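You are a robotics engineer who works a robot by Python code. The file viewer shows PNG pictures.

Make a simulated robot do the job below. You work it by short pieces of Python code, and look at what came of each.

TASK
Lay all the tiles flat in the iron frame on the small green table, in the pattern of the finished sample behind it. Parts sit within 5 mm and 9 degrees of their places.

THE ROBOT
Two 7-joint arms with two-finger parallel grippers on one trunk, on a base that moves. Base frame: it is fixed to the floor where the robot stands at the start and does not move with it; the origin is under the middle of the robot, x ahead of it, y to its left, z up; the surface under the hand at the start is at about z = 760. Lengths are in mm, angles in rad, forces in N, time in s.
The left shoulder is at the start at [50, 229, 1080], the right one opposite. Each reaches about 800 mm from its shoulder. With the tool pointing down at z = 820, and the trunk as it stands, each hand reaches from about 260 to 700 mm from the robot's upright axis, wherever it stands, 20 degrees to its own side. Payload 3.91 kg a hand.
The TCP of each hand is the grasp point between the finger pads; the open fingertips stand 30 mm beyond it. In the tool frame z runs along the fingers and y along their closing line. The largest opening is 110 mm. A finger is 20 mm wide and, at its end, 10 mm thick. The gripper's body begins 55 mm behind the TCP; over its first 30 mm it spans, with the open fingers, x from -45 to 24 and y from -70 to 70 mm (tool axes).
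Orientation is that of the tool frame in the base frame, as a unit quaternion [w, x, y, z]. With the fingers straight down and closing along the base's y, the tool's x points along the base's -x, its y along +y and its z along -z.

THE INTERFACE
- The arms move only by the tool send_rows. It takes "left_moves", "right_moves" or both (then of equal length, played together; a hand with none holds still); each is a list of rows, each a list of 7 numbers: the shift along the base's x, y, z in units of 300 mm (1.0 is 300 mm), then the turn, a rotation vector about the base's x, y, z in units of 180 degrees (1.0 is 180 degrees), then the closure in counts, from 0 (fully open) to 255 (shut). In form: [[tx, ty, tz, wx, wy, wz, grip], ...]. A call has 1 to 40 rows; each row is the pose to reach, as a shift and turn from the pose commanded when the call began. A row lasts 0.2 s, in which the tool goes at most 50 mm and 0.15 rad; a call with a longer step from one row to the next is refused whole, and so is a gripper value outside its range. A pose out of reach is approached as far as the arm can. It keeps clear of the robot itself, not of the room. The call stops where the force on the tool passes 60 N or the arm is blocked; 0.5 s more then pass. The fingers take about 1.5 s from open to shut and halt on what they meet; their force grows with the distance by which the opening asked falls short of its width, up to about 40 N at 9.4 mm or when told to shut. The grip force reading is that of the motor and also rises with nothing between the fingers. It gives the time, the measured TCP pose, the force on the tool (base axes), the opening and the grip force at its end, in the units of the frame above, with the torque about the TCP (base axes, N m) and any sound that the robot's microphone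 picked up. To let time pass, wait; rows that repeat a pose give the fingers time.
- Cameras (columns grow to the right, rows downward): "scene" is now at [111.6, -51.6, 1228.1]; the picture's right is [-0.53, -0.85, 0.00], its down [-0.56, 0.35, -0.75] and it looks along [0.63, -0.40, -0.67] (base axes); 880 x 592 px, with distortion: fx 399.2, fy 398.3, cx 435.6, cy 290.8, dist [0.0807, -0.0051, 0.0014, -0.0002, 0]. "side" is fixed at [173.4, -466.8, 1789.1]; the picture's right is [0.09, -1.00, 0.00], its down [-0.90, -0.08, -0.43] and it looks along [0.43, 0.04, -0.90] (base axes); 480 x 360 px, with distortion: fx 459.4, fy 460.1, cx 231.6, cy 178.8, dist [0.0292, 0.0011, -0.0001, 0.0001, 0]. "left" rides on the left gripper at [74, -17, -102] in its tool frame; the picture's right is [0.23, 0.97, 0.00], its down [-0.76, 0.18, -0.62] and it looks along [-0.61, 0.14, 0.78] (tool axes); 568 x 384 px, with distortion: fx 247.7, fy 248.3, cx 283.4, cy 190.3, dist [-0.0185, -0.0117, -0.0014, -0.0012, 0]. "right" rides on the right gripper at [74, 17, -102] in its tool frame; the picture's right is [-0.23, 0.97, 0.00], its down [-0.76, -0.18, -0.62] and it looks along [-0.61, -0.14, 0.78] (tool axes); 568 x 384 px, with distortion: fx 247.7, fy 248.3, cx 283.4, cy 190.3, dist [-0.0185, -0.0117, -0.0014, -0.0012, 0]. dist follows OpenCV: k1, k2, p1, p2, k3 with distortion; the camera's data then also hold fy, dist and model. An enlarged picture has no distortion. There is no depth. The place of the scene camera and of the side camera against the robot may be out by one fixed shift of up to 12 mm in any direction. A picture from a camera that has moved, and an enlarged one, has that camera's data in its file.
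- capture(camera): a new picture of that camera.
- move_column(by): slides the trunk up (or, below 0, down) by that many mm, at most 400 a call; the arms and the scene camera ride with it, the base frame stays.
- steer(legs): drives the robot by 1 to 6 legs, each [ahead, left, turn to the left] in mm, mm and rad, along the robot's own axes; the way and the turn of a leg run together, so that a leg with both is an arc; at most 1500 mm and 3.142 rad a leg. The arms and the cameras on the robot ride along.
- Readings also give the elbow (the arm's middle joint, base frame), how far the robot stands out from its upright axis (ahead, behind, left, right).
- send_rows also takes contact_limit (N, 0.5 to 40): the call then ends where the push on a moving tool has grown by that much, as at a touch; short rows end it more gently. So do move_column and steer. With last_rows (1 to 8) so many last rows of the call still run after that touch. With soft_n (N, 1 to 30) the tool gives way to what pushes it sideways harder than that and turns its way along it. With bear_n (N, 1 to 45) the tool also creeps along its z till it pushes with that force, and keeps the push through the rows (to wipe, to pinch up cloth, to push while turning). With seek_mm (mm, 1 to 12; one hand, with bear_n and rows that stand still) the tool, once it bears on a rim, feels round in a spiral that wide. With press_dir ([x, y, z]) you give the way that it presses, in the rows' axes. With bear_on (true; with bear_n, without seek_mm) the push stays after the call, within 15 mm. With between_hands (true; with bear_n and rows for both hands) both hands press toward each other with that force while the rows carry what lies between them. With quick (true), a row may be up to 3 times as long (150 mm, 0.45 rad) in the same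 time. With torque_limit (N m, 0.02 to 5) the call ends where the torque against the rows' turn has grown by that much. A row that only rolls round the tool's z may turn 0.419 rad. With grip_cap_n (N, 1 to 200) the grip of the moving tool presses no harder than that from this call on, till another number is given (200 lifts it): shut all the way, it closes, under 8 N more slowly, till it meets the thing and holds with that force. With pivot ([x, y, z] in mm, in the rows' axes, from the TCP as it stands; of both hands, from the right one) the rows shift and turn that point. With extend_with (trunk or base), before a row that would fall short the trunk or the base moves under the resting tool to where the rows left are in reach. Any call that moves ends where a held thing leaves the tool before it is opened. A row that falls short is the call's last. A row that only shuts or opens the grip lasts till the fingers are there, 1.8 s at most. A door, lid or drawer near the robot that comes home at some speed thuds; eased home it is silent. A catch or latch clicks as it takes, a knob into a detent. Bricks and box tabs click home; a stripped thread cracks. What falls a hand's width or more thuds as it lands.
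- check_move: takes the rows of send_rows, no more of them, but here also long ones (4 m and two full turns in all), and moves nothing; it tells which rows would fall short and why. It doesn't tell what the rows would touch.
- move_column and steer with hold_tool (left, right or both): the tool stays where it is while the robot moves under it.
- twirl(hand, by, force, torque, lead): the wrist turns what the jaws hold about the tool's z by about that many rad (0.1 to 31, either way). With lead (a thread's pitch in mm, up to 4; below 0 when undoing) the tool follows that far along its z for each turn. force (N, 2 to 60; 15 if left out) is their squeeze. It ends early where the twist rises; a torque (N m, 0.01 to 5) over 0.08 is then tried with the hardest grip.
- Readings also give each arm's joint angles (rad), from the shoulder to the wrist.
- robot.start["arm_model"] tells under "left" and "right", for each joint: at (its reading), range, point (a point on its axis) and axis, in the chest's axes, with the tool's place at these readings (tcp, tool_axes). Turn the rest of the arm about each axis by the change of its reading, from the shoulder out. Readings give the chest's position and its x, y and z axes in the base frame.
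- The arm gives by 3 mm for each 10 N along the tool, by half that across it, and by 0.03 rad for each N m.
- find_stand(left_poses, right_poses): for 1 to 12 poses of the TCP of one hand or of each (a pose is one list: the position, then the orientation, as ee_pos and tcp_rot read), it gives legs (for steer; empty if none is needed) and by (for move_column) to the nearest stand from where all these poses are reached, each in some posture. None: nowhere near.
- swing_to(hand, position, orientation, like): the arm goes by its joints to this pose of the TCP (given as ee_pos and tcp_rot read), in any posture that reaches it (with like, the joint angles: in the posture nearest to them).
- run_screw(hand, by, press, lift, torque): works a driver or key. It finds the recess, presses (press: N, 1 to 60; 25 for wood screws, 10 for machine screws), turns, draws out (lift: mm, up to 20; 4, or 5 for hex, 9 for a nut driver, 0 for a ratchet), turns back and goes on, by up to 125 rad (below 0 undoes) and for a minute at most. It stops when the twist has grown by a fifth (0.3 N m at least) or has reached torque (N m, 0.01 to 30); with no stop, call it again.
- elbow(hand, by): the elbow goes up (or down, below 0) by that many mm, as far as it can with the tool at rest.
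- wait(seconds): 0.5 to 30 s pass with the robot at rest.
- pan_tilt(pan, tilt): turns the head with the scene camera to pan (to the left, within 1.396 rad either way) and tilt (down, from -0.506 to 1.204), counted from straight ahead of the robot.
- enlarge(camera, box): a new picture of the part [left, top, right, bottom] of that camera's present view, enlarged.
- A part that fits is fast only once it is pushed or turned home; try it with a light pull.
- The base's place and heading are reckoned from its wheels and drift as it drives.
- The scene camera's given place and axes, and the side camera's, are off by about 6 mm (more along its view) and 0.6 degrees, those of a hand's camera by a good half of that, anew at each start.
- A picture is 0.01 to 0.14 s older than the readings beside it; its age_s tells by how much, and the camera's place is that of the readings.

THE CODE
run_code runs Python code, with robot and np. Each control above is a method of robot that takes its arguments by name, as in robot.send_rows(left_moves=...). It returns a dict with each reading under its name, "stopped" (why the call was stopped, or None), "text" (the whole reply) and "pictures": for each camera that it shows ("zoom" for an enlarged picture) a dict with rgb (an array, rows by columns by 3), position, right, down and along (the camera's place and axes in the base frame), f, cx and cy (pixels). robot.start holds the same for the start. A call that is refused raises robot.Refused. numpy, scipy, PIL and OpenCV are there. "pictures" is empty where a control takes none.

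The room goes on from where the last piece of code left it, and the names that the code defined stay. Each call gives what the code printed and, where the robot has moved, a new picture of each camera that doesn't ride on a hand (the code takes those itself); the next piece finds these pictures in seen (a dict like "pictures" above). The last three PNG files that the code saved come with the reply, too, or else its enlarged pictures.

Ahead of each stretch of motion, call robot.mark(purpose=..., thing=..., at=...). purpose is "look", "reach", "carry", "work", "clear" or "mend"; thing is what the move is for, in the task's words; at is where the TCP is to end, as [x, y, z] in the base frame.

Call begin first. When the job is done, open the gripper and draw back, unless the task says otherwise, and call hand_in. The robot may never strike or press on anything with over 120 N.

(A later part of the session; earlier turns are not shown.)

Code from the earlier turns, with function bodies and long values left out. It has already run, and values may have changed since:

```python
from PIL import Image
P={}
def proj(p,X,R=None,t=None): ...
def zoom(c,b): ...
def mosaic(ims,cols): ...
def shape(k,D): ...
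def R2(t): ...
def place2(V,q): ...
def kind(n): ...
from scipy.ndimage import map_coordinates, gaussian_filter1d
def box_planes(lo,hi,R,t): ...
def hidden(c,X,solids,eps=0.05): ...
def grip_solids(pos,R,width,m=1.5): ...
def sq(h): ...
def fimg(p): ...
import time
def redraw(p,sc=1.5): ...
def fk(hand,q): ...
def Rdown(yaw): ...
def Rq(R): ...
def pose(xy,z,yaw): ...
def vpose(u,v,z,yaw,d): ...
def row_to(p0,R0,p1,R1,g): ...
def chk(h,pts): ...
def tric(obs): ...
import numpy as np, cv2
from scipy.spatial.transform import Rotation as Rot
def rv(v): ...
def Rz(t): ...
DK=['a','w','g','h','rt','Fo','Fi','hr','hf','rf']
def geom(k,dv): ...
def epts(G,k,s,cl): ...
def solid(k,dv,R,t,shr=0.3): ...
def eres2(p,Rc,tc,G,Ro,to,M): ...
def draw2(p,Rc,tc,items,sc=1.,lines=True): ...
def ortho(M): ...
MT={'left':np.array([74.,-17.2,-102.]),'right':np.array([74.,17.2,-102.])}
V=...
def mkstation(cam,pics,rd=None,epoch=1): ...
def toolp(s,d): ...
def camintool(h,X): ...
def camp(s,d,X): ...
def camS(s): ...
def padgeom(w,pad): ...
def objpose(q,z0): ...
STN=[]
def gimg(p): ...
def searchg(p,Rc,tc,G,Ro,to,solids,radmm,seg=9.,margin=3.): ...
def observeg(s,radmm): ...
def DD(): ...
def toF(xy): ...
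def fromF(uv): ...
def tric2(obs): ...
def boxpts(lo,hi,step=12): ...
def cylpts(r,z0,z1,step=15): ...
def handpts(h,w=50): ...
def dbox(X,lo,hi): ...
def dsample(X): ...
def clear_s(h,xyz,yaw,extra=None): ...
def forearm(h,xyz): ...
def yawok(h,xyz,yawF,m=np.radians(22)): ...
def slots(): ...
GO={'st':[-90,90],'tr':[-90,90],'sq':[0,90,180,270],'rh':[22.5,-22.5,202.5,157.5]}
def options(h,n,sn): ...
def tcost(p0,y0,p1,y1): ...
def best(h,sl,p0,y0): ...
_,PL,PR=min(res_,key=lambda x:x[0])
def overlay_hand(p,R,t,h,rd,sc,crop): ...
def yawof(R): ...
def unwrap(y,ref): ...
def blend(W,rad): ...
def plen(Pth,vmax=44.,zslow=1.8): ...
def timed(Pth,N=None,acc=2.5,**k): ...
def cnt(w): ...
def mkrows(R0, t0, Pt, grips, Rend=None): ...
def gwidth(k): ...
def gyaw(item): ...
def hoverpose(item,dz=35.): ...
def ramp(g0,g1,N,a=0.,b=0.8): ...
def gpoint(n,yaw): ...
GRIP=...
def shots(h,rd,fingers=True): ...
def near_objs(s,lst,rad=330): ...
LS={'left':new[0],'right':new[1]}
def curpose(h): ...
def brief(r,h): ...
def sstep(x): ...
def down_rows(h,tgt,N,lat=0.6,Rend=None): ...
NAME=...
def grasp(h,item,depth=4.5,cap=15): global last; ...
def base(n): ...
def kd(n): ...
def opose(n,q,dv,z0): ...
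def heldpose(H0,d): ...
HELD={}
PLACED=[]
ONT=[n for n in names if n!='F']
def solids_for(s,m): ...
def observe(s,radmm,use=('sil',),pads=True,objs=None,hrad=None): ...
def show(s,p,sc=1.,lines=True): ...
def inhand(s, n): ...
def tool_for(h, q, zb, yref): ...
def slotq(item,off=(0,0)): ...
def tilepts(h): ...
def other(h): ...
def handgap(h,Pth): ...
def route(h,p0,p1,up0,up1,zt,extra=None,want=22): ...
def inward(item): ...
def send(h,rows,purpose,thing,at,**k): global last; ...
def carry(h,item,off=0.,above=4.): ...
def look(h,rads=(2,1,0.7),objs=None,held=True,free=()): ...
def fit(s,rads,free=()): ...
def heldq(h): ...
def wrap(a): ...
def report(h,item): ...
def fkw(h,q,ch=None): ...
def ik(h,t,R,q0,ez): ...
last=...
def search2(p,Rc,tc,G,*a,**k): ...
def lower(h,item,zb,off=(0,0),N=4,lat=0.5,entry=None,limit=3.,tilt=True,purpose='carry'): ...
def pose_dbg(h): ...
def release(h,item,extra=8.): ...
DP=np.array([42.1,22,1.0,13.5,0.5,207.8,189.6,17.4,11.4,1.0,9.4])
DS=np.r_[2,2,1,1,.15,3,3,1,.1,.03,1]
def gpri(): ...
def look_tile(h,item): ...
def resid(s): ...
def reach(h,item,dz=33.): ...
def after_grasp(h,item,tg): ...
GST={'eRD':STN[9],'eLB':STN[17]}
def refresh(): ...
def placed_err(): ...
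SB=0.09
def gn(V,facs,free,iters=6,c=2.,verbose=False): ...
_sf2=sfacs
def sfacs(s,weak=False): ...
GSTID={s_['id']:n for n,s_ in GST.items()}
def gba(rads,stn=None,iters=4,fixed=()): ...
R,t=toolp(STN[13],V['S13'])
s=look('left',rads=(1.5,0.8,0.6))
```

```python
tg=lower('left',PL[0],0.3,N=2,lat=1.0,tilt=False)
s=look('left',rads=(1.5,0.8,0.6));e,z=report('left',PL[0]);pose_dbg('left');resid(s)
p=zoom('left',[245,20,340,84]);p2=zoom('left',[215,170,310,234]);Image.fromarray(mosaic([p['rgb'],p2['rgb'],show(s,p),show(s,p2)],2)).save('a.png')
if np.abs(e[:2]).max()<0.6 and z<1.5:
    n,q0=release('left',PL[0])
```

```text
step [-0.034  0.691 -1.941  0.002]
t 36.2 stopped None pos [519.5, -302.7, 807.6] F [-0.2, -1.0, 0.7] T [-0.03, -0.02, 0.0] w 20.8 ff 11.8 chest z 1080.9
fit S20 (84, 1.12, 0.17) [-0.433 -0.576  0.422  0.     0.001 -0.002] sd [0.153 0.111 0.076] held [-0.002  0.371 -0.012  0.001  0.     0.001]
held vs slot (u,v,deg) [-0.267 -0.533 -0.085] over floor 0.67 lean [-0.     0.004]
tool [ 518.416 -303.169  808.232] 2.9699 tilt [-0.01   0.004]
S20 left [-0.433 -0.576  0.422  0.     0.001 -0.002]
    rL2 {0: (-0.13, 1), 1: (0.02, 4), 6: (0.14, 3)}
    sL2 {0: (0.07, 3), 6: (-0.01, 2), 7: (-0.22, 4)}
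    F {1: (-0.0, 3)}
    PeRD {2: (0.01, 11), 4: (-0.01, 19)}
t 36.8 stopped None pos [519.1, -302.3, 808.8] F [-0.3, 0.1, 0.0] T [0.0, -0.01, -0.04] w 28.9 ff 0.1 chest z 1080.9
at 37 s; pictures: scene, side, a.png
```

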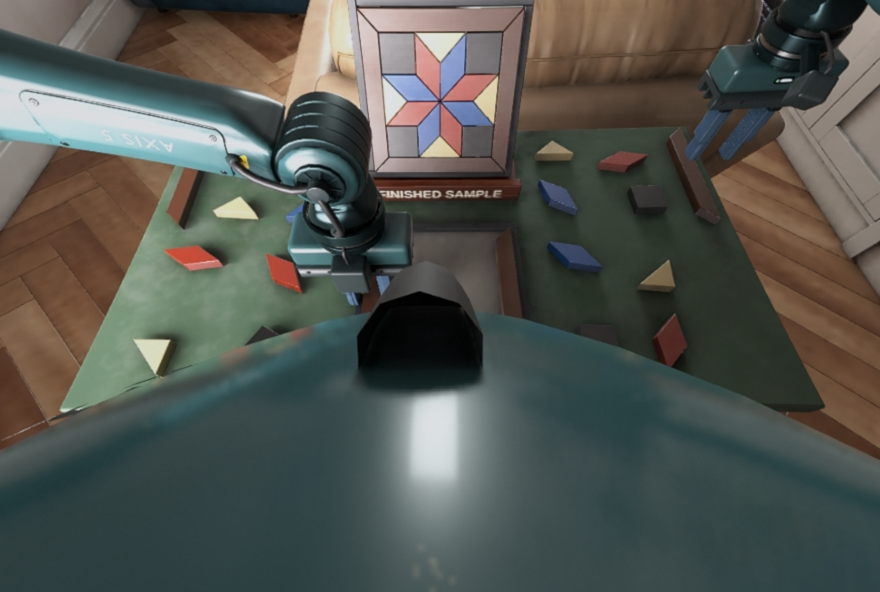

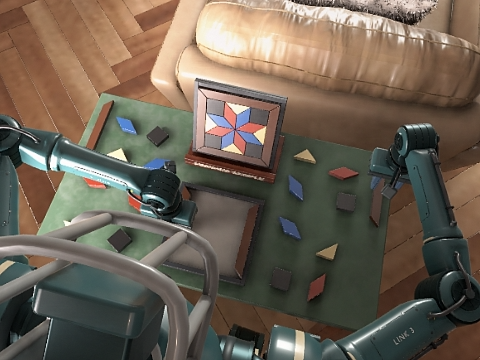

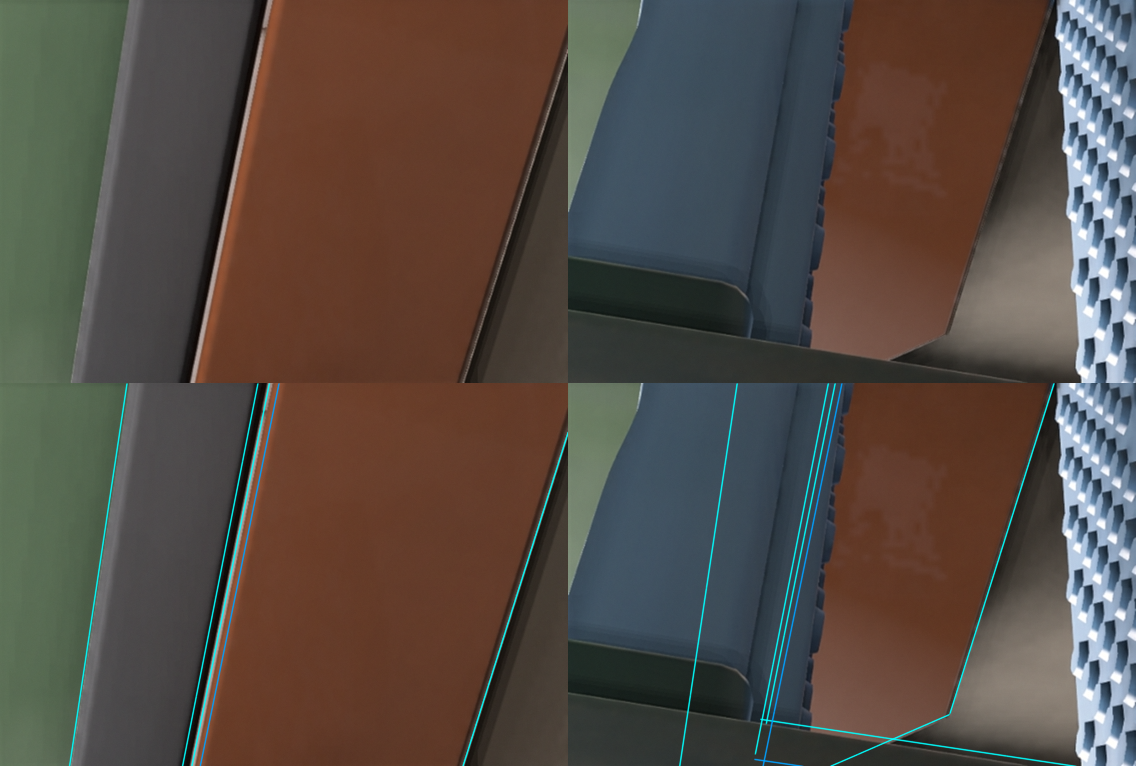

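```python
_inh=inhand
def inhand(s,n,item=None):
    GST[n]=s;GSTID[s['id']]=n;_inh(s,n);h=s['cam'];HELD[h]=(n,snap(n,HELD[h][1]))
def snap(n,H):
    Rh,th_=H;k=kind(n);a=np.arctan2(Rh[1,0],Rh[0,0]);c=np.radians(np.array(GO[k],float));c=np.r_[c+np.pi,-c+np.pi,c,-c];da=wrap(c-a);da=da[np.argmin(np.abs(da))]
    Rh=Rz(da)@Rh;U=shape(k,DD());Y=(np.c_[U,np.full(len(U),DD()['h']-2)]@Rh.T+th_)[:,1];return Rh,th_-np.array([0,(Y.max()+Y.min())/2,0])
_sf3=sfacs
def sfacs(s,weak=False):
    fs=_sf3(s,weak)
    if s.get('held'): fs.append((lambda d:d[[1,5]]/np.r_[.2,.006],[s['id']+'h'],False))
    return fs
def refresh():
    H={}
    for n,s in GST.items():
        R,t=toolp(s,V[s['id']]);Ro,to=opose('G'+n,V['G'+n],V['dims'],V['z0']);H[n]=snap(n,(R.T@Ro,R.T@(to-t)))
    for s in STN:
        if s.get('held'):
            n,H0=s['held'];Rh,th_=heldpose(H0,V[s['id']+'h']);s['held']=(n,H[n]);V[s['id']+'h']=np.r_[th_-H[n][1],Rot.from_matrix(Rh@H[n][0].T).as_rotvec()]
    for h in HELD: HELD[h]=(HELD[h][0],H[HELD[h][0]])
def look_released(h,n):
    s=mkstation(h,shots(h,last),last);s['objs']=near_objs(s,ONT+['F'],260)+PLACED;s['nopad']=True;LS[h]=s;q0=V[n].copy()
    for rad in (1.2,0.7):
        observe(s,rad,pads=False);cv_,q=gn(V,sfacs(s)+[(lambda x:(x-q0)/np.r_[.4,.4,.015],[n],False)],[s['id'],n],iters=4)
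    print('released',n,q,'pts',sum(len(M) for p,nn,M in s['obs'] if nn==n),'shift',(V[n][:2]-q0[:2])@R2(V['F'][2]),round(np.degrees(V[n][2]-q0[2]),2));return s
look_released('left','PeLB');placed_err()
p1=reach('left',PL[1]);s=look_tile('left',PL[1])
s=look_tile('right',PR[1]);tg=grasp('right',PR[1],depth=5.0);s=after_grasp('right',PR[1],tg)
Re,p1=carry('right',PR[1],off=0.3);print(last['right_joint angles'])
s=look('right');report('right',PR[1]);pose_dbg('right');resid(s)
Image.fromarray(mosaic([show(s,p) for p in s['pics'][:6]],3)).save('a.png')
```

```text
released PeLB (107, 1.39, 0.1) pts 49 shift [-0.001  0.344] -0.03
PeLB e_left [-0.27 -0.19 -0.11] | PeRD e_right [0.06 0.04 0.14] | 
route None sample gap 81 hand gap 342
t 39.5 stopped None pos [780.5, -64.0, 835.0] F [0.1, -0.5, -0.2] T [-0.01, -0.01, -0.02] w 32.9 ff 0.1 chest z 1079.5
fit S22 (97, 1.38, 0.15) [ 0.067 -0.61  -0.184  0.001  0.001  0.   ] sd [0.092 0.066 0.171] held None
tile eLA (98, 0.86, 0.11) pts 47 shift [0.043 0.288 0.001]
tool [780.605 -64.037 834.764] 2.9964 tilt [-0.001  0.002]
fit S23 (123, 0.81, 0.07) [ 0.078 -0.3   -0.05   0.     0.    -0.   ] sd [0.086 0.067 0.113] held None
tile eRC (125, 0.77, 0.03) pts 59 shift [-0.259 -0.133  0.   ]
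tool [ 648.052 -780.837  835.718] -0.1695 tilt [-0.005  0.005]
target [ 647.804 -781.187  797.84    -0.17 ]
t 42.3 stopped None pos [648.4, -781.7, 797.0] F [-0.5, -0.8, -0.3] T [-0.01, 0.0, -0.03] w 20.9 ff 12.1 chest z 1079.5
fit S24 (45, 0.64, 0.0) [ 0.211 -0.271  0.108 -0.     0.001  0.001] sd [0.093 0.076 0.155] held None
in hand (70, 1.04, 0.01) t [-6.862 -0.313 38.053] depth 5.65 moved [ 0.041 -0.528 -0.001] tilt [-0.004 -0.006]
grasp error [ 0.945 -0.534 -0.697  0.   ]
route (40, 0.6, 0.5) sample gap 33 hand gap 251
t 46.0 stopped None pos [597.6, -409.0, 826.0] F [-0.2, -1.0, -0.9] T [-0.02, -0.03, -0.02] w 20.8 ff 11.8 chest z 1079.1
[1.307, 0.304, -1.442, 1.634, 1.326, -1.627, -0.262]
fit S25 (91, 1.55, 0.13) [ 0.518  0.266 -0.209  0.003 -0.003 -0.   ] sd [0.106 0.08  0.154] held [ 0.016 -0.377  0.008  0.    -0.     0.   ]
held vs slot (u,v,deg) [-0.268 -0.225 -0.228] over floor 17.27 lean [-0.005 -0.004]
tool [ 598.478 -409.039  825.734] 1.3999 tilt [ 0.01  -0.002]
S25 right [ 0.518  0.266 -0.209  0.003 -0.003 -0.   ]
    F {0: (-0.18, 5), 2: (-0.15, 5), 14: (-0.06, 7)}
    PeRD {0: (-0.16, 12), 3: (0.25, 1)}
    PeLB {4: (-0.33, 18), 7: (0.42, 2)}
at 46 s; pictures: scene, side, a.png
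```

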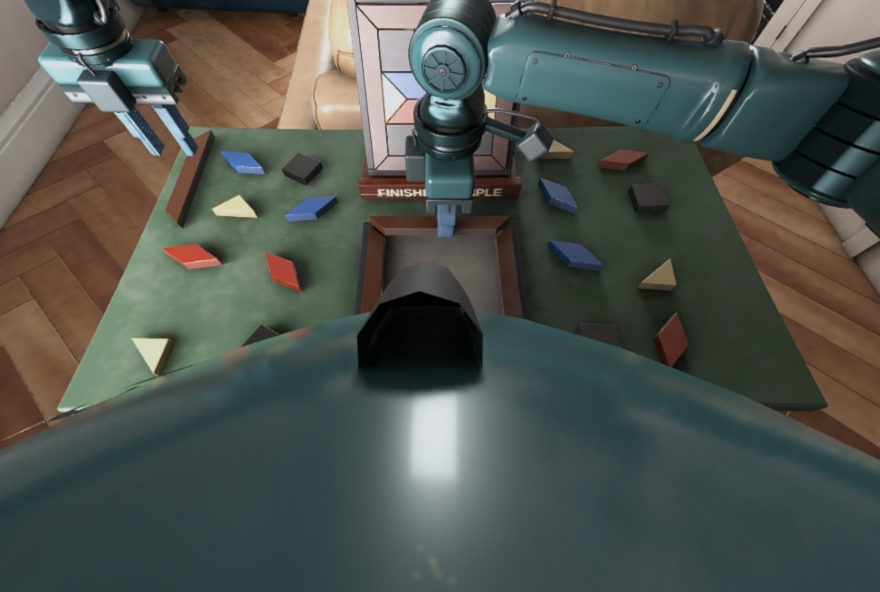

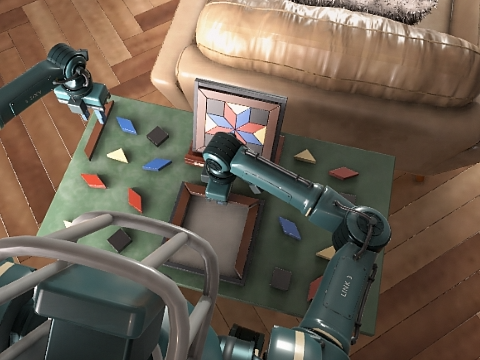

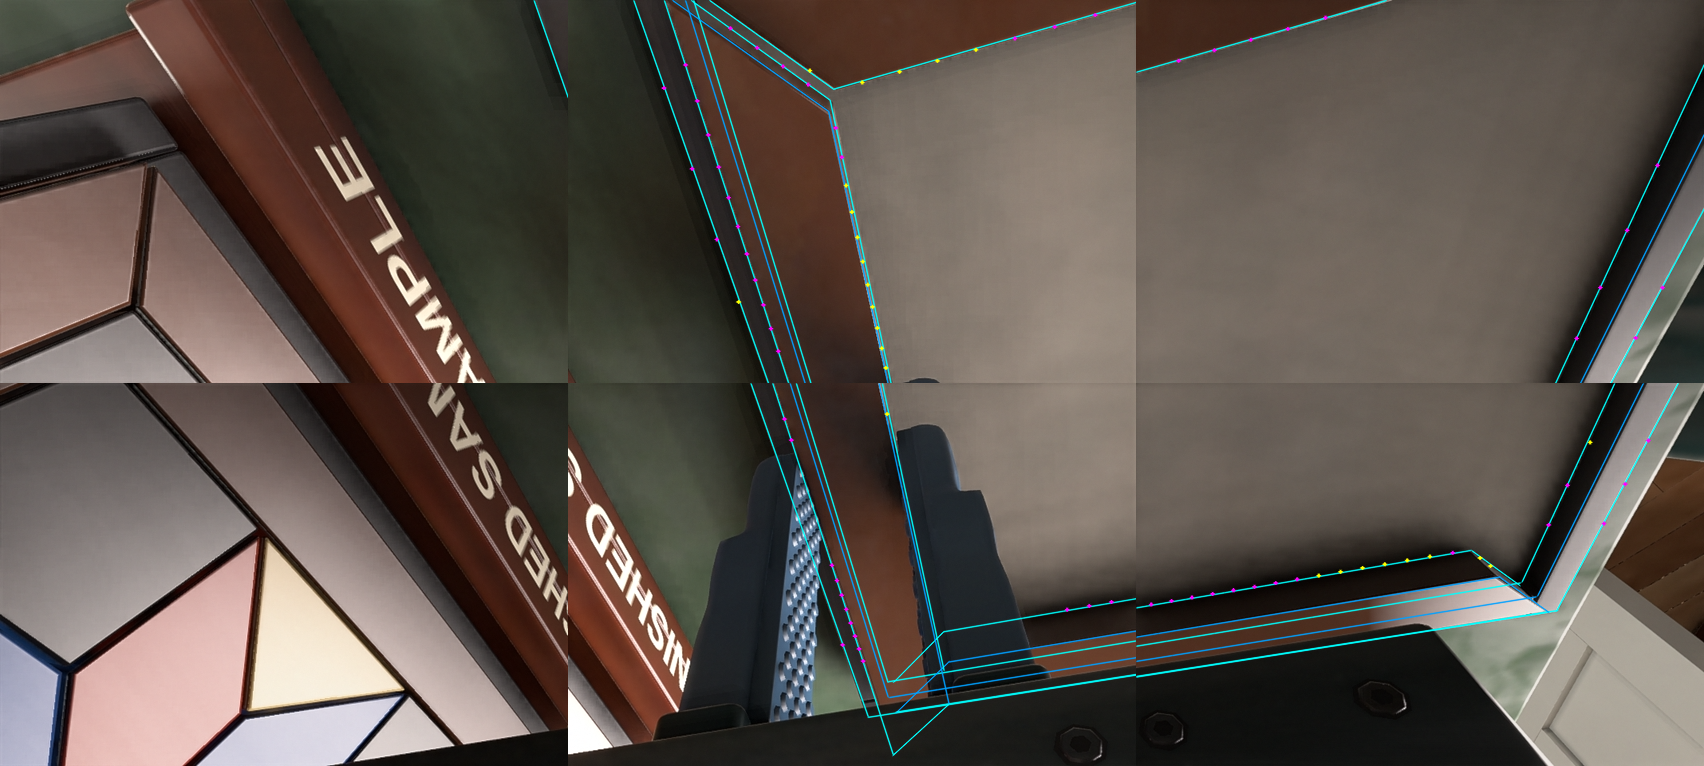

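```python
ps=[zoom('right',[200,0,295,64]),zoom('right',[235,75,330,139]),zoom('right',[440,160,535,224])]
Image.fromarray(mosaic([p['rgb'] for p in ps]+[show(s,p) for p in ps],3)).save('a.png')
p=zoom('scene',[355,205,445,265]);p2=zoom('scene',[440,205,530,265]);Image.fromarray(mosaic([p['rgb'],p2['rgb']],2)).save('b.png')
```

```text
at 46 s; pictures: a.png, b.png
```

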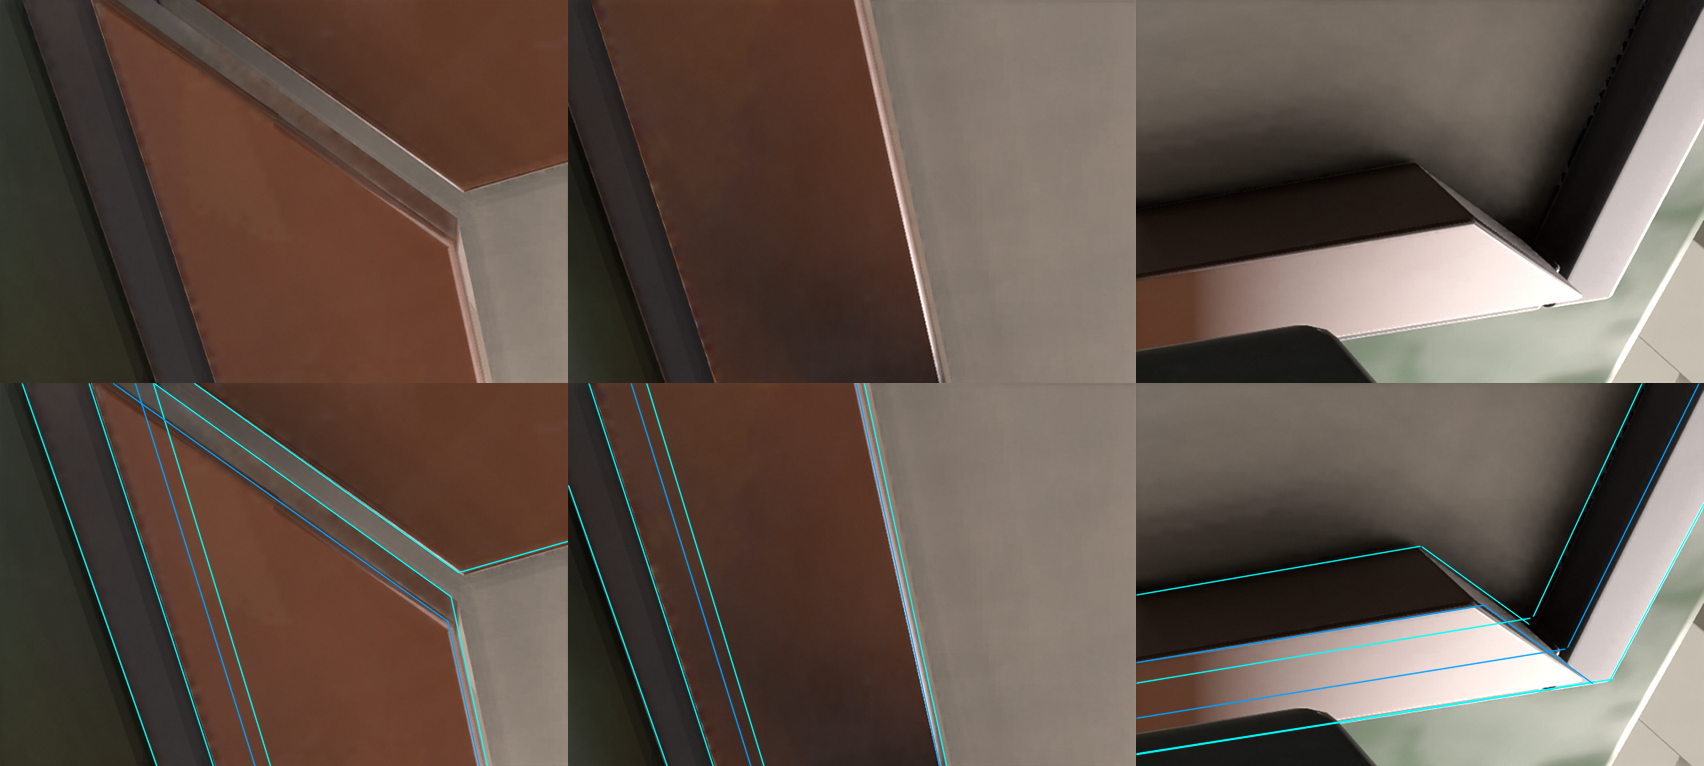

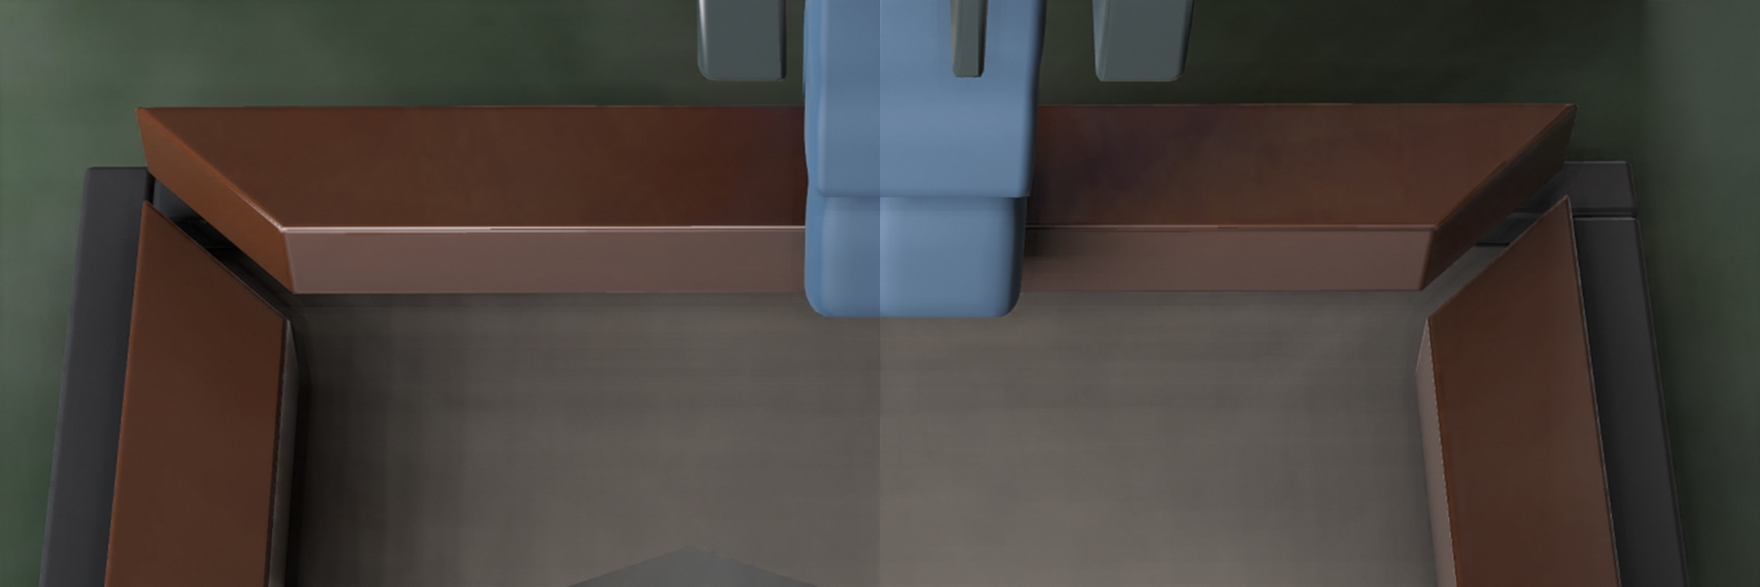

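```python
def search2(p,Rc,tc,G,Ro,to,solids,radmm,use=('sil',),seg=7.,margin=2.,ming=2.,only=None,inframe=False):
    im=fimg(p);H,W=im.shape[:2];out=[];cl=Ro.T@(tc-to);isF=len(G)==16;isT=not isF and G[0,8]==1 and G[-1,8]==-1 and G[-1,2]==0
    if isF and only is None: only=[0,1,2,3,8,9,10,11,12,13,14,15]
    for k in range(len(G)):
        if only is not None and k not in only: continue
        L=np.linalg.norm(G[k,3:6]-G[k,0:3]);m=max(1,int(round((L-2*margin)/seg)));bs=np.linspace(margin/L,1-margin/L,m+1)
        ss=np.linspace(bs[:-1],bs[1:],5).T
        X,sil,it=epts(G,np.full(m*5,k),ss.ravel(),cl);ok=np.zeros(m*5,bool)
        if 'sil' in use: ok|=sil
        if 'int' in use: ok|=it
        Xl=X;X=X@Ro.T+to;dep=((X-tc)@Rc)[:,2];ok&=dep>30
        if not ok.any(): continue
        uv=proj(p,X,Rc,tc);ok&=(uv[:,0]>2)&(uv[:,1]>2)&(uv[:,0]<W-3)&(uv[:,1]<H-3)
        if not ok.reshape(m,5).all(1).any(): continue
        ok&=~hidden(tc,X,solids);ok=ok.reshape(m,5).all(1);uv=uv.reshape(m,5,2);dep=dep.reshape(m,5);sil=sil.reshape(m,5);Xl=Xl.reshape(m,5,3)
        bottom=G[k,8]==-1
        for j in np.nonzero(ok)[0]:
            u=uv[j];ppm=p['f']/dep[j,2];rm=radmm;v=cl-Xl[j,2];side=abs(v@G[k,9:12])/np.hypot(v[2],v@G[k,9:12])*(13.7 if isT else 7)
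            if (isT or isF) and (bottom or not sil[j,2]):
                if side<1.3: continue
                rm=min(rm,0.45*side)
            rad=max(2.,rm*ppm)
            if u[:,0].min()<rad+2 or u[:,1].min()<rad+2 or u[:,0].max()>W-rad-3 or u[:,1].max()>H-rad-3: continue
            tv=u[-1]-u[0];l=np.linalg.norm(tv)
            if l<4: continue
            tv/=l;nv=np.array([-tv[1],tv[0]]);so=np.arange(-rad-1.5,rad+1.51,0.25)
            uu=np.linspace(u[0],u[-1],max(5,int(l)));Gd=(uu[:,None]+so[None,:,None]*nv).astype(np.float32)
            pr=cv2.remap(im,Gd[...,0],Gd[...,1],cv2.INTER_LINEAR).mean(0)
            g=np.linalg.norm(gaussian_filter1d(pr,2.5,axis=0,order=1,mode='nearest'),axis=1)*4
            i=np.arange(4,len(so)-4);pk=i[(g[i]>=g[i-1])&(g[i]>g[i+1])&(g[i]>ming)]
            if not len(pk): continue
            i=pk[np.argmax(g[pk]**0.7*np.exp(-0.5*(so[pk]/(0.7*rad))**2))]
            d=so[i]+0.25*0.5*(g[i-1]-g[i+1])/(g[i-1]-2*g[i]+g[i+1])
            sb=0.25 if not sil[j,2] else (0.1 if not bottom else (0.25 if (inframe or isF) else 0.13))
            sg=np.hypot(0.35,sb*0.8*ppm)
            out.append((k,ss[j,2],*(u[2]+d*nv),*nv,sg,ppm,sb))
    return np.array(out).reshape(-1,9)
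import inspect
def gn(V,facs,free,iters=6,c=2.,verbose=False):
    ix={};n=0
    for k in free: ix[k]=slice(n,n+len(V[k]));n+=len(V[k])
    for it in range(iters):
        Hh=np.zeros((n,n));b=np.zeros(n);allr=[]
        for f,vs,rob in facs:
            args=[V[k] for k in vs];r=f(*args);J=[];cols=[]
            for a,k in enumerate(vs):
                if k not in ix: continue
                for j in range(len(V[k])):
                    x=V[k].copy();x[j]+=1e-5;aa=list(args);aa[a]=x;J.append((f(*aa)-r)/1e-5);cols.append(ix[k].start+j)
            cc=c*(1+3*0.4**it) if it<iters-1 else c
            w=1/(1+(r/cc)**2) if rob else np.ones(len(r))
            if rob: allr.append(r)
            if not J: continue
            J=np.array(J).T;Hl=J.T@(w[:,None]*J);bl=J.T@(w*r)
            if rob and f.__defaults__ is not None:
                M=f.__defaults__[-1];B=(M[:,0:1]==np.unique(M[:,0])[None])*(M[:,7]/M[:,6]*(M[:,8]*1.2 if M.shape[1]>8 else 0.1))[:,None]
                K=J.T@(w[:,None]*B);s_=1/(1+(w[:,None]*B*B).sum(0));Hl-=(K*s_)@K.T;bl-=(K*s_)@(B.T@(w*r))
            Hh[np.ix_(cols,cols)]+=Hl;b[cols]+=bl
        dx=-np.linalg.solve(Hh+1e-9*np.eye(n),b)
        for k in free: V[k]=V[k]+dx[ix[k]]
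    Cv=np.linalg.inv(Hh+1e-9*np.eye(n));allr=np.concatenate(allr) if allr else np.zeros(1)
    return {k:Cv[ix[k],ix[k]] for k in free},(len(allr),round(float(np.median(np.abs(allr))),2),round(float((np.abs(allr)>3).mean()),2))
def observe(s,radmm,use=('sil',),pads=True,objs=None,hrad=None):
    Rc,tc=camS(s);dv=V['dims'];sol=solids_for(s,0.6+radmm*0.8)+solid('F',dv,*opose('F',V['F'],dv,V['z0']),shr=0.45)
    ps={n:solid(kd(n),dv,*opose(n,V[n],dv,V['z0'])) for n in s['objs'] if n[0]=='P'}
    s['obs']=[];s['pobs']=[];s['hobs']=[]
    for n in (objs or s['objs']):
        so=sol+[x for k in ps if k!=n for x in ps[k]]
        for p in s['pics']:
            M=search2(p,Rc,tc,geom(kd(n),dv),*opose(n,V[n],dv,V['z0']),so,radmm,use=('sil','int') if n[0]=='P' else use,seg=(6 if n[0] in 'PG' else 9) if n!='F' else 12,inframe=n[0]=='P')
            if len(M): s['obs'].append((p,n,M))
    for p in s['pics']:
        if pads and s['cam'] in MT and s['epoch']>0 and p['f']>1300 and not s.get('held') and not s.get('nopad'):
            R,t=camintool(s['cam'],V[s['X']]);M=search2(p,R,t,padgeom(s['w'],V['pad']),np.eye(3),np.zeros(3),[],0.6,use=('sil','int'),seg=3,margin=0.3)
            if len(M): s['pobs'].append((p,M))
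        if s.get('held'):
            n,H0=s['held'];R,t=camintool(s['cam'],V[s['X']])
            M=search2(p,R,t,geom(kd(n),dv),*heldpose(H0,V[s['id']+'h']),grip_solids(np.zeros(3),np.eye(3),s['w'],0.8),hrad or min(radmm,0.7),seg=5,use=('sil','int'))
            if len(M): s['hobs'].append((p,M))
def shots2(h):
    x0=105 if h=='right' else 100
    return [zoom(h,[x0+i*120,y,x0+i*120+126,y+85]) for y in (0,80,160) for i in range(3)]+[zoom(h,[x,y,x+150,y+101]) for y in (0,95,170) for x in (0,418)]
def look(h,rads=(2,1,0.6),held=True):
    s=mkstation(h,shots2(h),last);s['objs']=near_objs(s,ONT+['F'],260)+PLACED;s['nopad']=True
    if held and h in HELD: s['held']=HELD[h];V[s['id']+'h']=np.zeros(6)
    LS[h]=s;fit(s,rads);return s
_sf4=sfacs
def sfacs(s,weak=False):
    fs=_sf4(s,weak)
    if s.get('held'): fs.append((lambda d:d[[0,1,5]]/np.r_[.3,.1,.003],[s['id']+'h'],False))
    return fs
old=STN.pop();s=look('right')
t0=time.time();cv_=gba((0.8,0.6));print(time.time()-t0);SL=slots()
placed_err();report('right',PR[1]);pose_dbg('right');resid(s);print(V[s['id']+'h'],HELD['right'][1][1])
Image.fromarray(mosaic([show(s,p) for p in s['pics'][:9]],3)).save('a.png')
```

```text
fit S25 (98, 0.8, 0.05) [ 0.631  0.255 -0.759  0.001 -0.001  0.   ] sd [0.108 0.082 0.174] held [-0.038 -0.146 -0.009 -0.     0.    -0.001]
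(3999, 0.47, 0.01) {'a': 42.08, 'w': 21.94, 'g': 0.91, 'h': 13.76, 'rt': 0.65, 'Fo': 208.2, 'Fi': 189.0, 'hr': 17.52, 'hf': 11.35, 'rf': 1.0, 'hb': 9.88} [758.892] [0.596 9.832]
(4006, 0.46, 0.01) {'a': 42.07, 'w': 21.97, 'g': 0.9, 'h': 13.76, 'rt': 0.65, 'Fo': 208.21, 'Fi': 189.02, 'hr': 17.54, 'hf': 11.35, 'rf': 1.0, 'hb': 9.89} [758.877] [0.579 9.813]
Xleft [-3.59   2.264  3.52  -0.005 -0.006 -0.002]
Xright [ 4.774 -1.483  0.649  0.003  0.006  0.006]
F [ 517.953 -387.821   -0.167]
10.245915174484253
PeLB e_left [-0.28 -0.11 -0.18] | PeRD e_right [-0.1   0.24  0.26] | 
held vs slot (u,v,deg) [-0.456  0.26  -0.132] over floor 16.85 lean [-0.002 -0.001]
tool [ 598.61  -408.817  825.47 ] 1.4007 tilt [0.008 0.001]
S25 right [ 0.649  0.488 -0.473  0.001 -0.001  0.   ]
    F {0: (-0.05, 7), 2: (-0.04, 7), 14: (-0.1, 10)}
    PeRD {0: (-0.03, 10), 3: (0.08, 3)}
    PeLB {4: (-0.33, 30)}
[ 0.047 -0.101 -0.006 -0.     0.    -0.001] [-7.299 -0.047 38.463]
at 46 s; pictures: a.png
```

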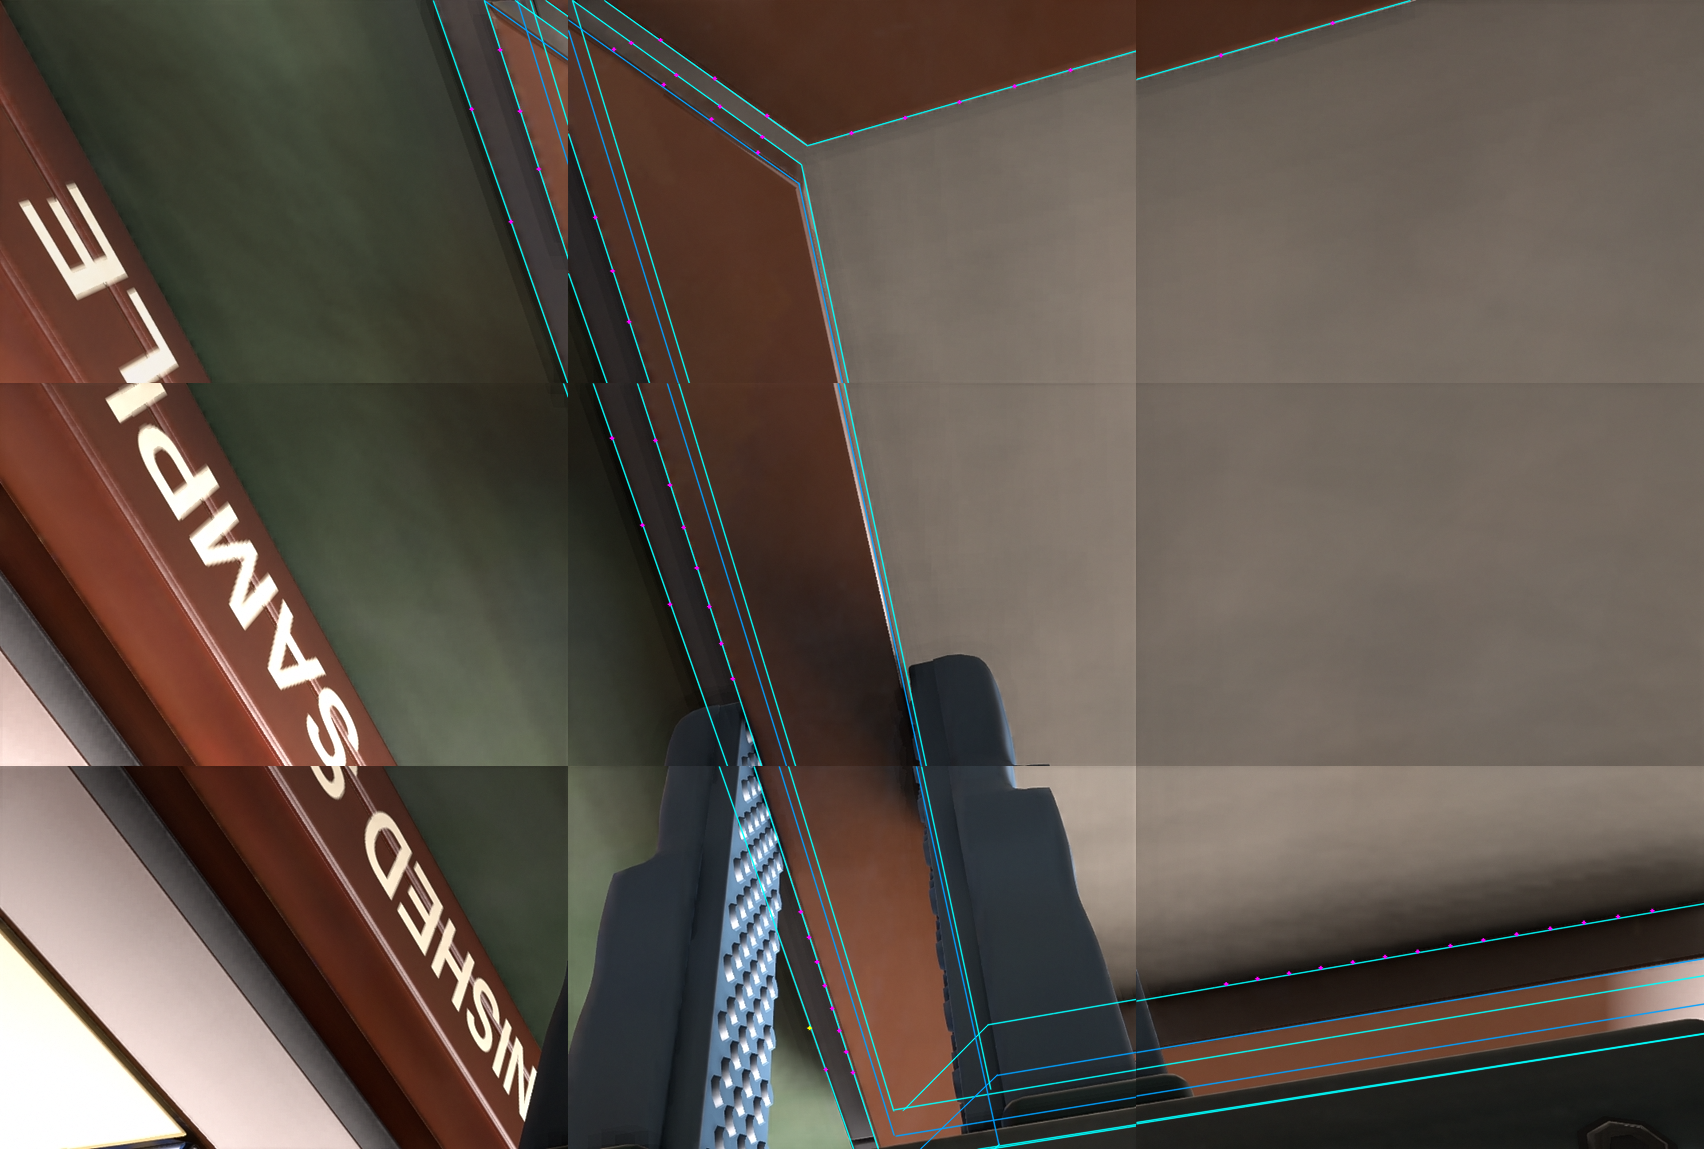

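```python
def grip_solids(pos,R,width,m=1.5):
    s=[];w=width/2
    for sg in (1,-1):
        ys=sorted([sg*(w-m),sg*(w+10.5+m)]);s.append(box_planes([-10-m,ys[0],-10],[10+m,ys[1],30+m],R,pos))
        ys=sorted([sg*(w-m),sg*(w+15+m)]);s.append(box_planes([-11-m,ys[0],-60],[11+m,ys[1],10],R,pos))
        ys=sorted([sg*(w-m),sg*(w+17+m)]);s.append(box_planes([-13-m,ys[0],-60],[13+m,ys[1],-43],R,pos))
    s.append(box_planes([-45,-72,-130],[24.5,72,-54.5],R,pos));return s
def pgap(A,B):
    def sep(A,B):
        e=np.roll(A,-1,0)-A;n=np.c_[e[:,1],-e[:,0]];n/=np.linalg.norm(n,axis=1)[:,None];return ((B@n.T).min(0)-(n*A).sum(1)).max()
    return max(sep(A,B),sep(B,A))
def gaps(n,q,lim=5.):
    d=DD();A=place2(shape(kd(n),d),q);out={}
    for m in PLACED:
        if base(m)==base(n): continue
        g=pgap(A,place2(shape(kd(m),d),V[m]))
        if g<lim: out[m[1:]]=round(float(g),2)
    g=d['Fi']/2-np.abs(toF(A)).max()
    if g<lim: out['rim']=round(float(g),2)
    return out
def report(h,item):
    q,z,tl=heldq(h);sq_=slotq(item);e=np.r_[(q[:2]-sq_[:2])@R2(V['F'][2]),np.degrees(wrap(q[2]-sq_[2]))];print('held vs slot (u,v,deg)',e,'over floor',round(z,2),'lean',tl,'gaps',gaps(item[0],q));return e,z
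im=P['right1']['rgb'].copy();R,t=camintool('right',V['Xright'])
for u in proj(P['right1'],np.array([[24,y,-55.] for y in range(-70,71,5)]),R,t): cv2.circle(im,(int(u[0]),int(u[1])),1,(255,255,0),-1)
fit(s,(0.6,));report('right',PR[1]);resid(s);print(gaps('eRC',slotq(PR[1])),gaps('eRC',slotq(PR[1],inward(PR[1])*0.7)))
tg=lower('right',PR[1],2.0,off=inward(PR[1])*0.7,N=4,lat=0.4)
s=look('right',rads=(1.5,0.8,0.6));report('right',PR[1]);pose_dbg('right');resid(s)
Image.fromarray(mosaic([show(s,s['pics'][1]),show(s,s['pics'][8]),im,s['pics'][1]['rgb']],2)).save('a.png')
```

```text
fit S25 (128, 0.81, 0.0) [ 0.694  0.476 -0.552  0.001 -0.001  0.   ] sd [0.101 0.079 0.165] held [ 0.052 -0.106 -0.006 -0.     0.    -0.001]
held vs slot (u,v,deg) [-0.427  0.259 -0.151] over floor 16.77 lean [-0.001 -0.002] gaps {'eRD': 1.26, 'eLB': 1.59, 'rim': 0.58}
S25 right [ 0.694  0.476 -0.552  0.001 -0.001  0.   ]
    F {0: (-0.05, 8), 2: (-0.06, 8), 14: (-0.11, 12)}
    PeRD {0: (-0.04, 10), 3: (0.07, 3)}
    PeLB {0: (-0.19, 23), 3: (0.5, 1), 4: (-0.32, 31)}
{'eRD': 1.57, 'eLB': 1.89, 'rim': 0.4} {'eRD': 1.07, 'eLB': 1.39, 'rim': 1.1}
step [ -0.228  -0.161 -14.759   0.003]
t 47.3 stopped None pos [599.1, -408.0, 811.3] F [-0.4, 1.1, -0.4] T [-0.01, -0.01, 0.0] w 20.8 ff 11.9 chest z 1079.1
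fit S26 (87, 0.88, 0.01) [ 0.317 -0.605 -0.01  -0.    -0.001  0.   ] sd [0.102 0.077 0.184] held [ 0.086 -0.106 -0.007 -0.    -0.    -0.001]
held vs slot (u,v,deg) [-0.309 -0.198 -0.084] over floor 2.63 lean [-0.001  0.004] gaps {'eRD': 1.1, 'eLB': 1.91, 'rim': 0.57}
tool [ 598.758 -409.039  811.29 ] 1.4017 tilt [0.003 0.002]
S26 right [ 0.317 -0.605 -0.01  -0.    -0.001  0.   ]
    F {0: (0.03, 6), 2: (-0.04, 4), 14: (-0.12, 7)}
    PeRD {0: (-0.0, 11), 3: (-0.27, 3)}
    PeLB {4: (-0.44, 23), 7: (0.2, 1)}
at 47 s; pictures: scene, side, a.png
```

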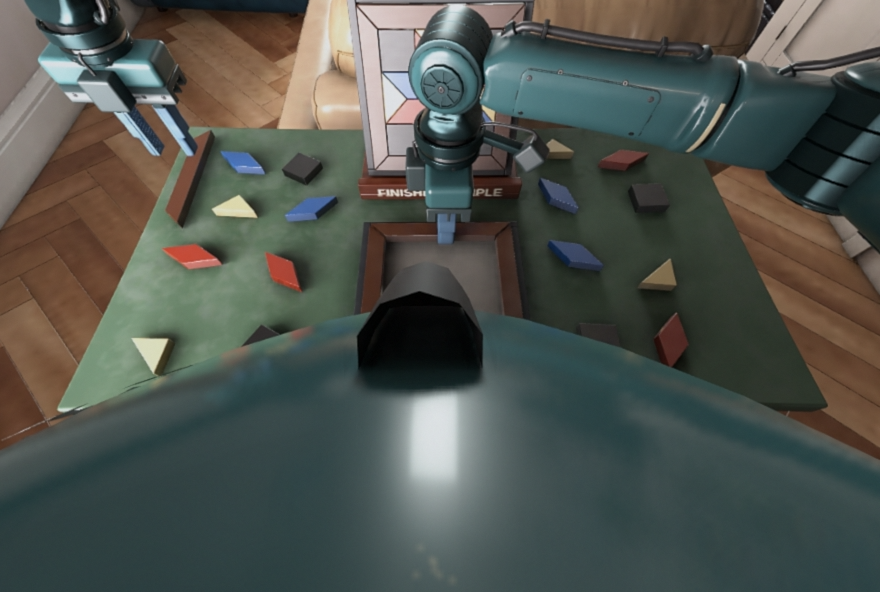

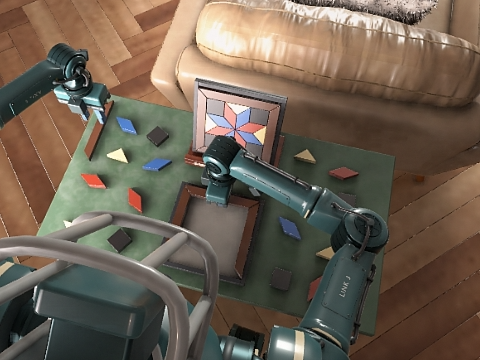

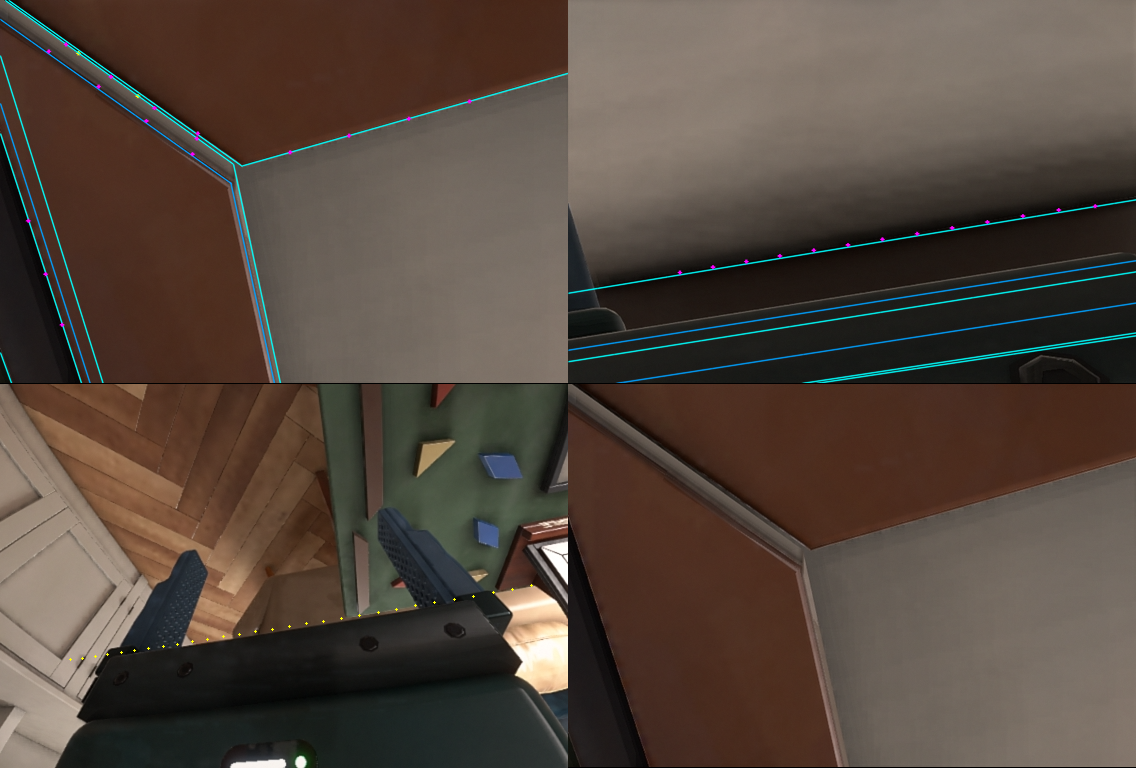

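```python
def setdown(h,item,zb=0.3,off=(0,0),extra=8.,gain=1.,N=2):
    d=DD();R,t,y=curpose(h);q,z,tl=heldq(h);qs=slotq(item,off);dq=np.r_[qs[:2]-q[:2],zb-z,wrap(qs[2]-q[2])];dq[:2]*=gain
    dq[:2]-=dq[3]*np.array([-(q[1]-t[1]),q[0]-t[0]]);g=cnt(gwidth(kind(item[0]))+extra)
    rows=[[float(x) for x in np.r_[dq[:3]*f/300,0,0,dq[3]*f/np.pi,255]] for f in np.arange(1,N+1)/N];rows.append(rows[-1][:6]+[g])
    print('step',dq);send(h,rows,'carry',NAME[item[0][0]],t+dq[:3],contact_limit=3.,last_rows=1)
    GRIP[h]=g;HELD.pop(h);n='P'+item[0];V[n]=np.r_[q[:2]+(qs[:2]-q[:2])*gain*0.8,q[2]];PLACED.append(n);return n
def look_released(h,n):
    s=mkstation(h,shots2(h),last);s['objs']=near_objs(s,ONT+['F'],260)+PLACED;s['nopad']=True;LS[h]=s;q0=V[n].copy()
    for rad in (1.5,0.9,0.6):
        observe(s,rad,pads=False);cv_,q=gn(V,sfacs(s)+[(lambda x:(x-q0)/np.r_[.4,.4,.015],[n],False)],[s['id'],n],iters=4)
    print('released',n,q,'pts',sum(len(M) for p,nn,M in s['obs'] if nn==n),'shift',(V[n][:2]-q0[:2])@R2(V['F'][2]),round(np.degrees(V[n][2]-q0[2]),2),'gaps',gaps(n,V[n]));return s
n=setdown('right',PR[1],off=(-0.1,0.15));s=look_released('right',n);placed_err()
if last['right_gripper_width']>25:
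    p1=reach('right',PR[2]);look_tile('right',PR[2])
    s=look_tile('left',PL[1]);tg=grasp('left',PL[1],depth=4.6);s=after_grasp('left',PL[1],tg)
    Re,p1=carry('left',PL[1],off=0.6);print(last['left_joint angles'])
    s=look('left');report('left',PL[1]);pose_dbg('left');resid(s)
    Image.fromarray(mosaic([show(s,p) for p in s['pics'][:9]],3)).save('a.png')
```

```text
step [ 0.275  0.306 -2.325  0.001]
t 48.2 stopped None pos [599.4, -407.7, 811.3] F [-0.3, 0.5, 0.2] T [-0.05, -0.03, 0.0] w 28.8 ff 0.0 chest z 1079.1
released PeRC (79, 0.66, 0.0) pts 26 shift [-0.255 -0.588] -0.05 gaps {'eRD': 0.76, 'eLB': 2.13, 'rim': 0.59}
PeLB e_left [-0.28 -0.11 -0.18] | PeRD e_right [-0.1   0.24  0.26] | PeRC e_far [-0.4  -0.51 -0.13] | 
route (120, 0.6, 0.2) sample gap 22 hand gap 250
t 50.6 stopped None pos [620.0, -703.5, 835.6] F [-0.9, 0.5, 0.3] T [0.0, -0.04, -0.02] w 52.9 ff 0.1 chest z 1080.1
fit S28 (71, 0.3, 0.07) [-0.013 -0.79  -0.121 -0.001  0.    -0.   ] sd [0.098 0.111 0.106] held None
tile sR1 (71, 0.25, 0.03) pts 22 shift [-0.131 -0.012 -0.001]
tool [ 619.464 -704.434  835.492] 1.422 tilt [-0.     0.005]
fit S29 (75, 0.65, 0.03) [-0.066 -0.119 -0.084  0.001  0.001 -0.001] sd [0.112 0.081 0.188] held None
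tile eLA (76, 0.47, 0.0) pts 29 shift [-0.02   0.092  0.002]
tool [780.263 -64.191 834.128] 2.9977 tilt [-0.001 -0.   ]
target [781.132 -64.137 798.037   2.997]
t 53.4 stopped None pos [781.5, -64.0, 798.9] F [0.0, 0.0, 0.4] T [-0.01, 0.0, -0.01] w 21.2 ff 12.1 chest z 1080.1
fit S30 (39, 0.42, 0.03) [-0.186  0.325  0.331 -0.001  0.     0.001] sd [0.158 0.154 0.233] held None
in hand (57, 0.56, 0.04) t [-8.631 -0.431 40.415] depth 3.35 moved [ 0.158  1.083 -0.   ] tilt [0.001 0.001]
grasp error [ 0.678  0.53   1.262 -0.   ]
route None sample gap 38 hand gap 180
t 57.2 stopped None pos [434.3, -383.5, 828.1] F [0.0, -0.8, -1.0] T [-0.01, -0.02, 0.01] w 21.1 ff 12.1 chest z 1080.5
[1.58, 0.166, -1.791, 2.096, -1.676, 1.377, 0.37]
fit S31 (110, 0.41, 0.0) [-0.732 -0.809  0.417  0.     0.    -0.001] sd [0.107 0.099 0.162] held [-0.     0.028 -0.002  0.     0.     0.   ]
held vs slot (u,v,deg) [-0.738 -1.979  0.139] over floor 17.48 lean [ 0.001 -0.001] gaps {'eRD': 0.98, 'eLB': 3.88, 'rim': -0.56}
tool [ 433.123 -384.302  828.119] 1.4068 tilt [0. 0.]
S31 left [-0.732 -0.809  0.417  0.     0.    -0.001]
    F {0: (-0.27, 3), 2: (0.02, 6)}
    PeRD {0: (-0.05, 3), 1: (0.04, 1)}
    PeLB {4: (0.08, 31)}
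    PeRC {0: (0.13, 18), 2: (0.16, 8), 4: (-0.08, 20)}
at 57 s; pictures: scene, side, a.png
```

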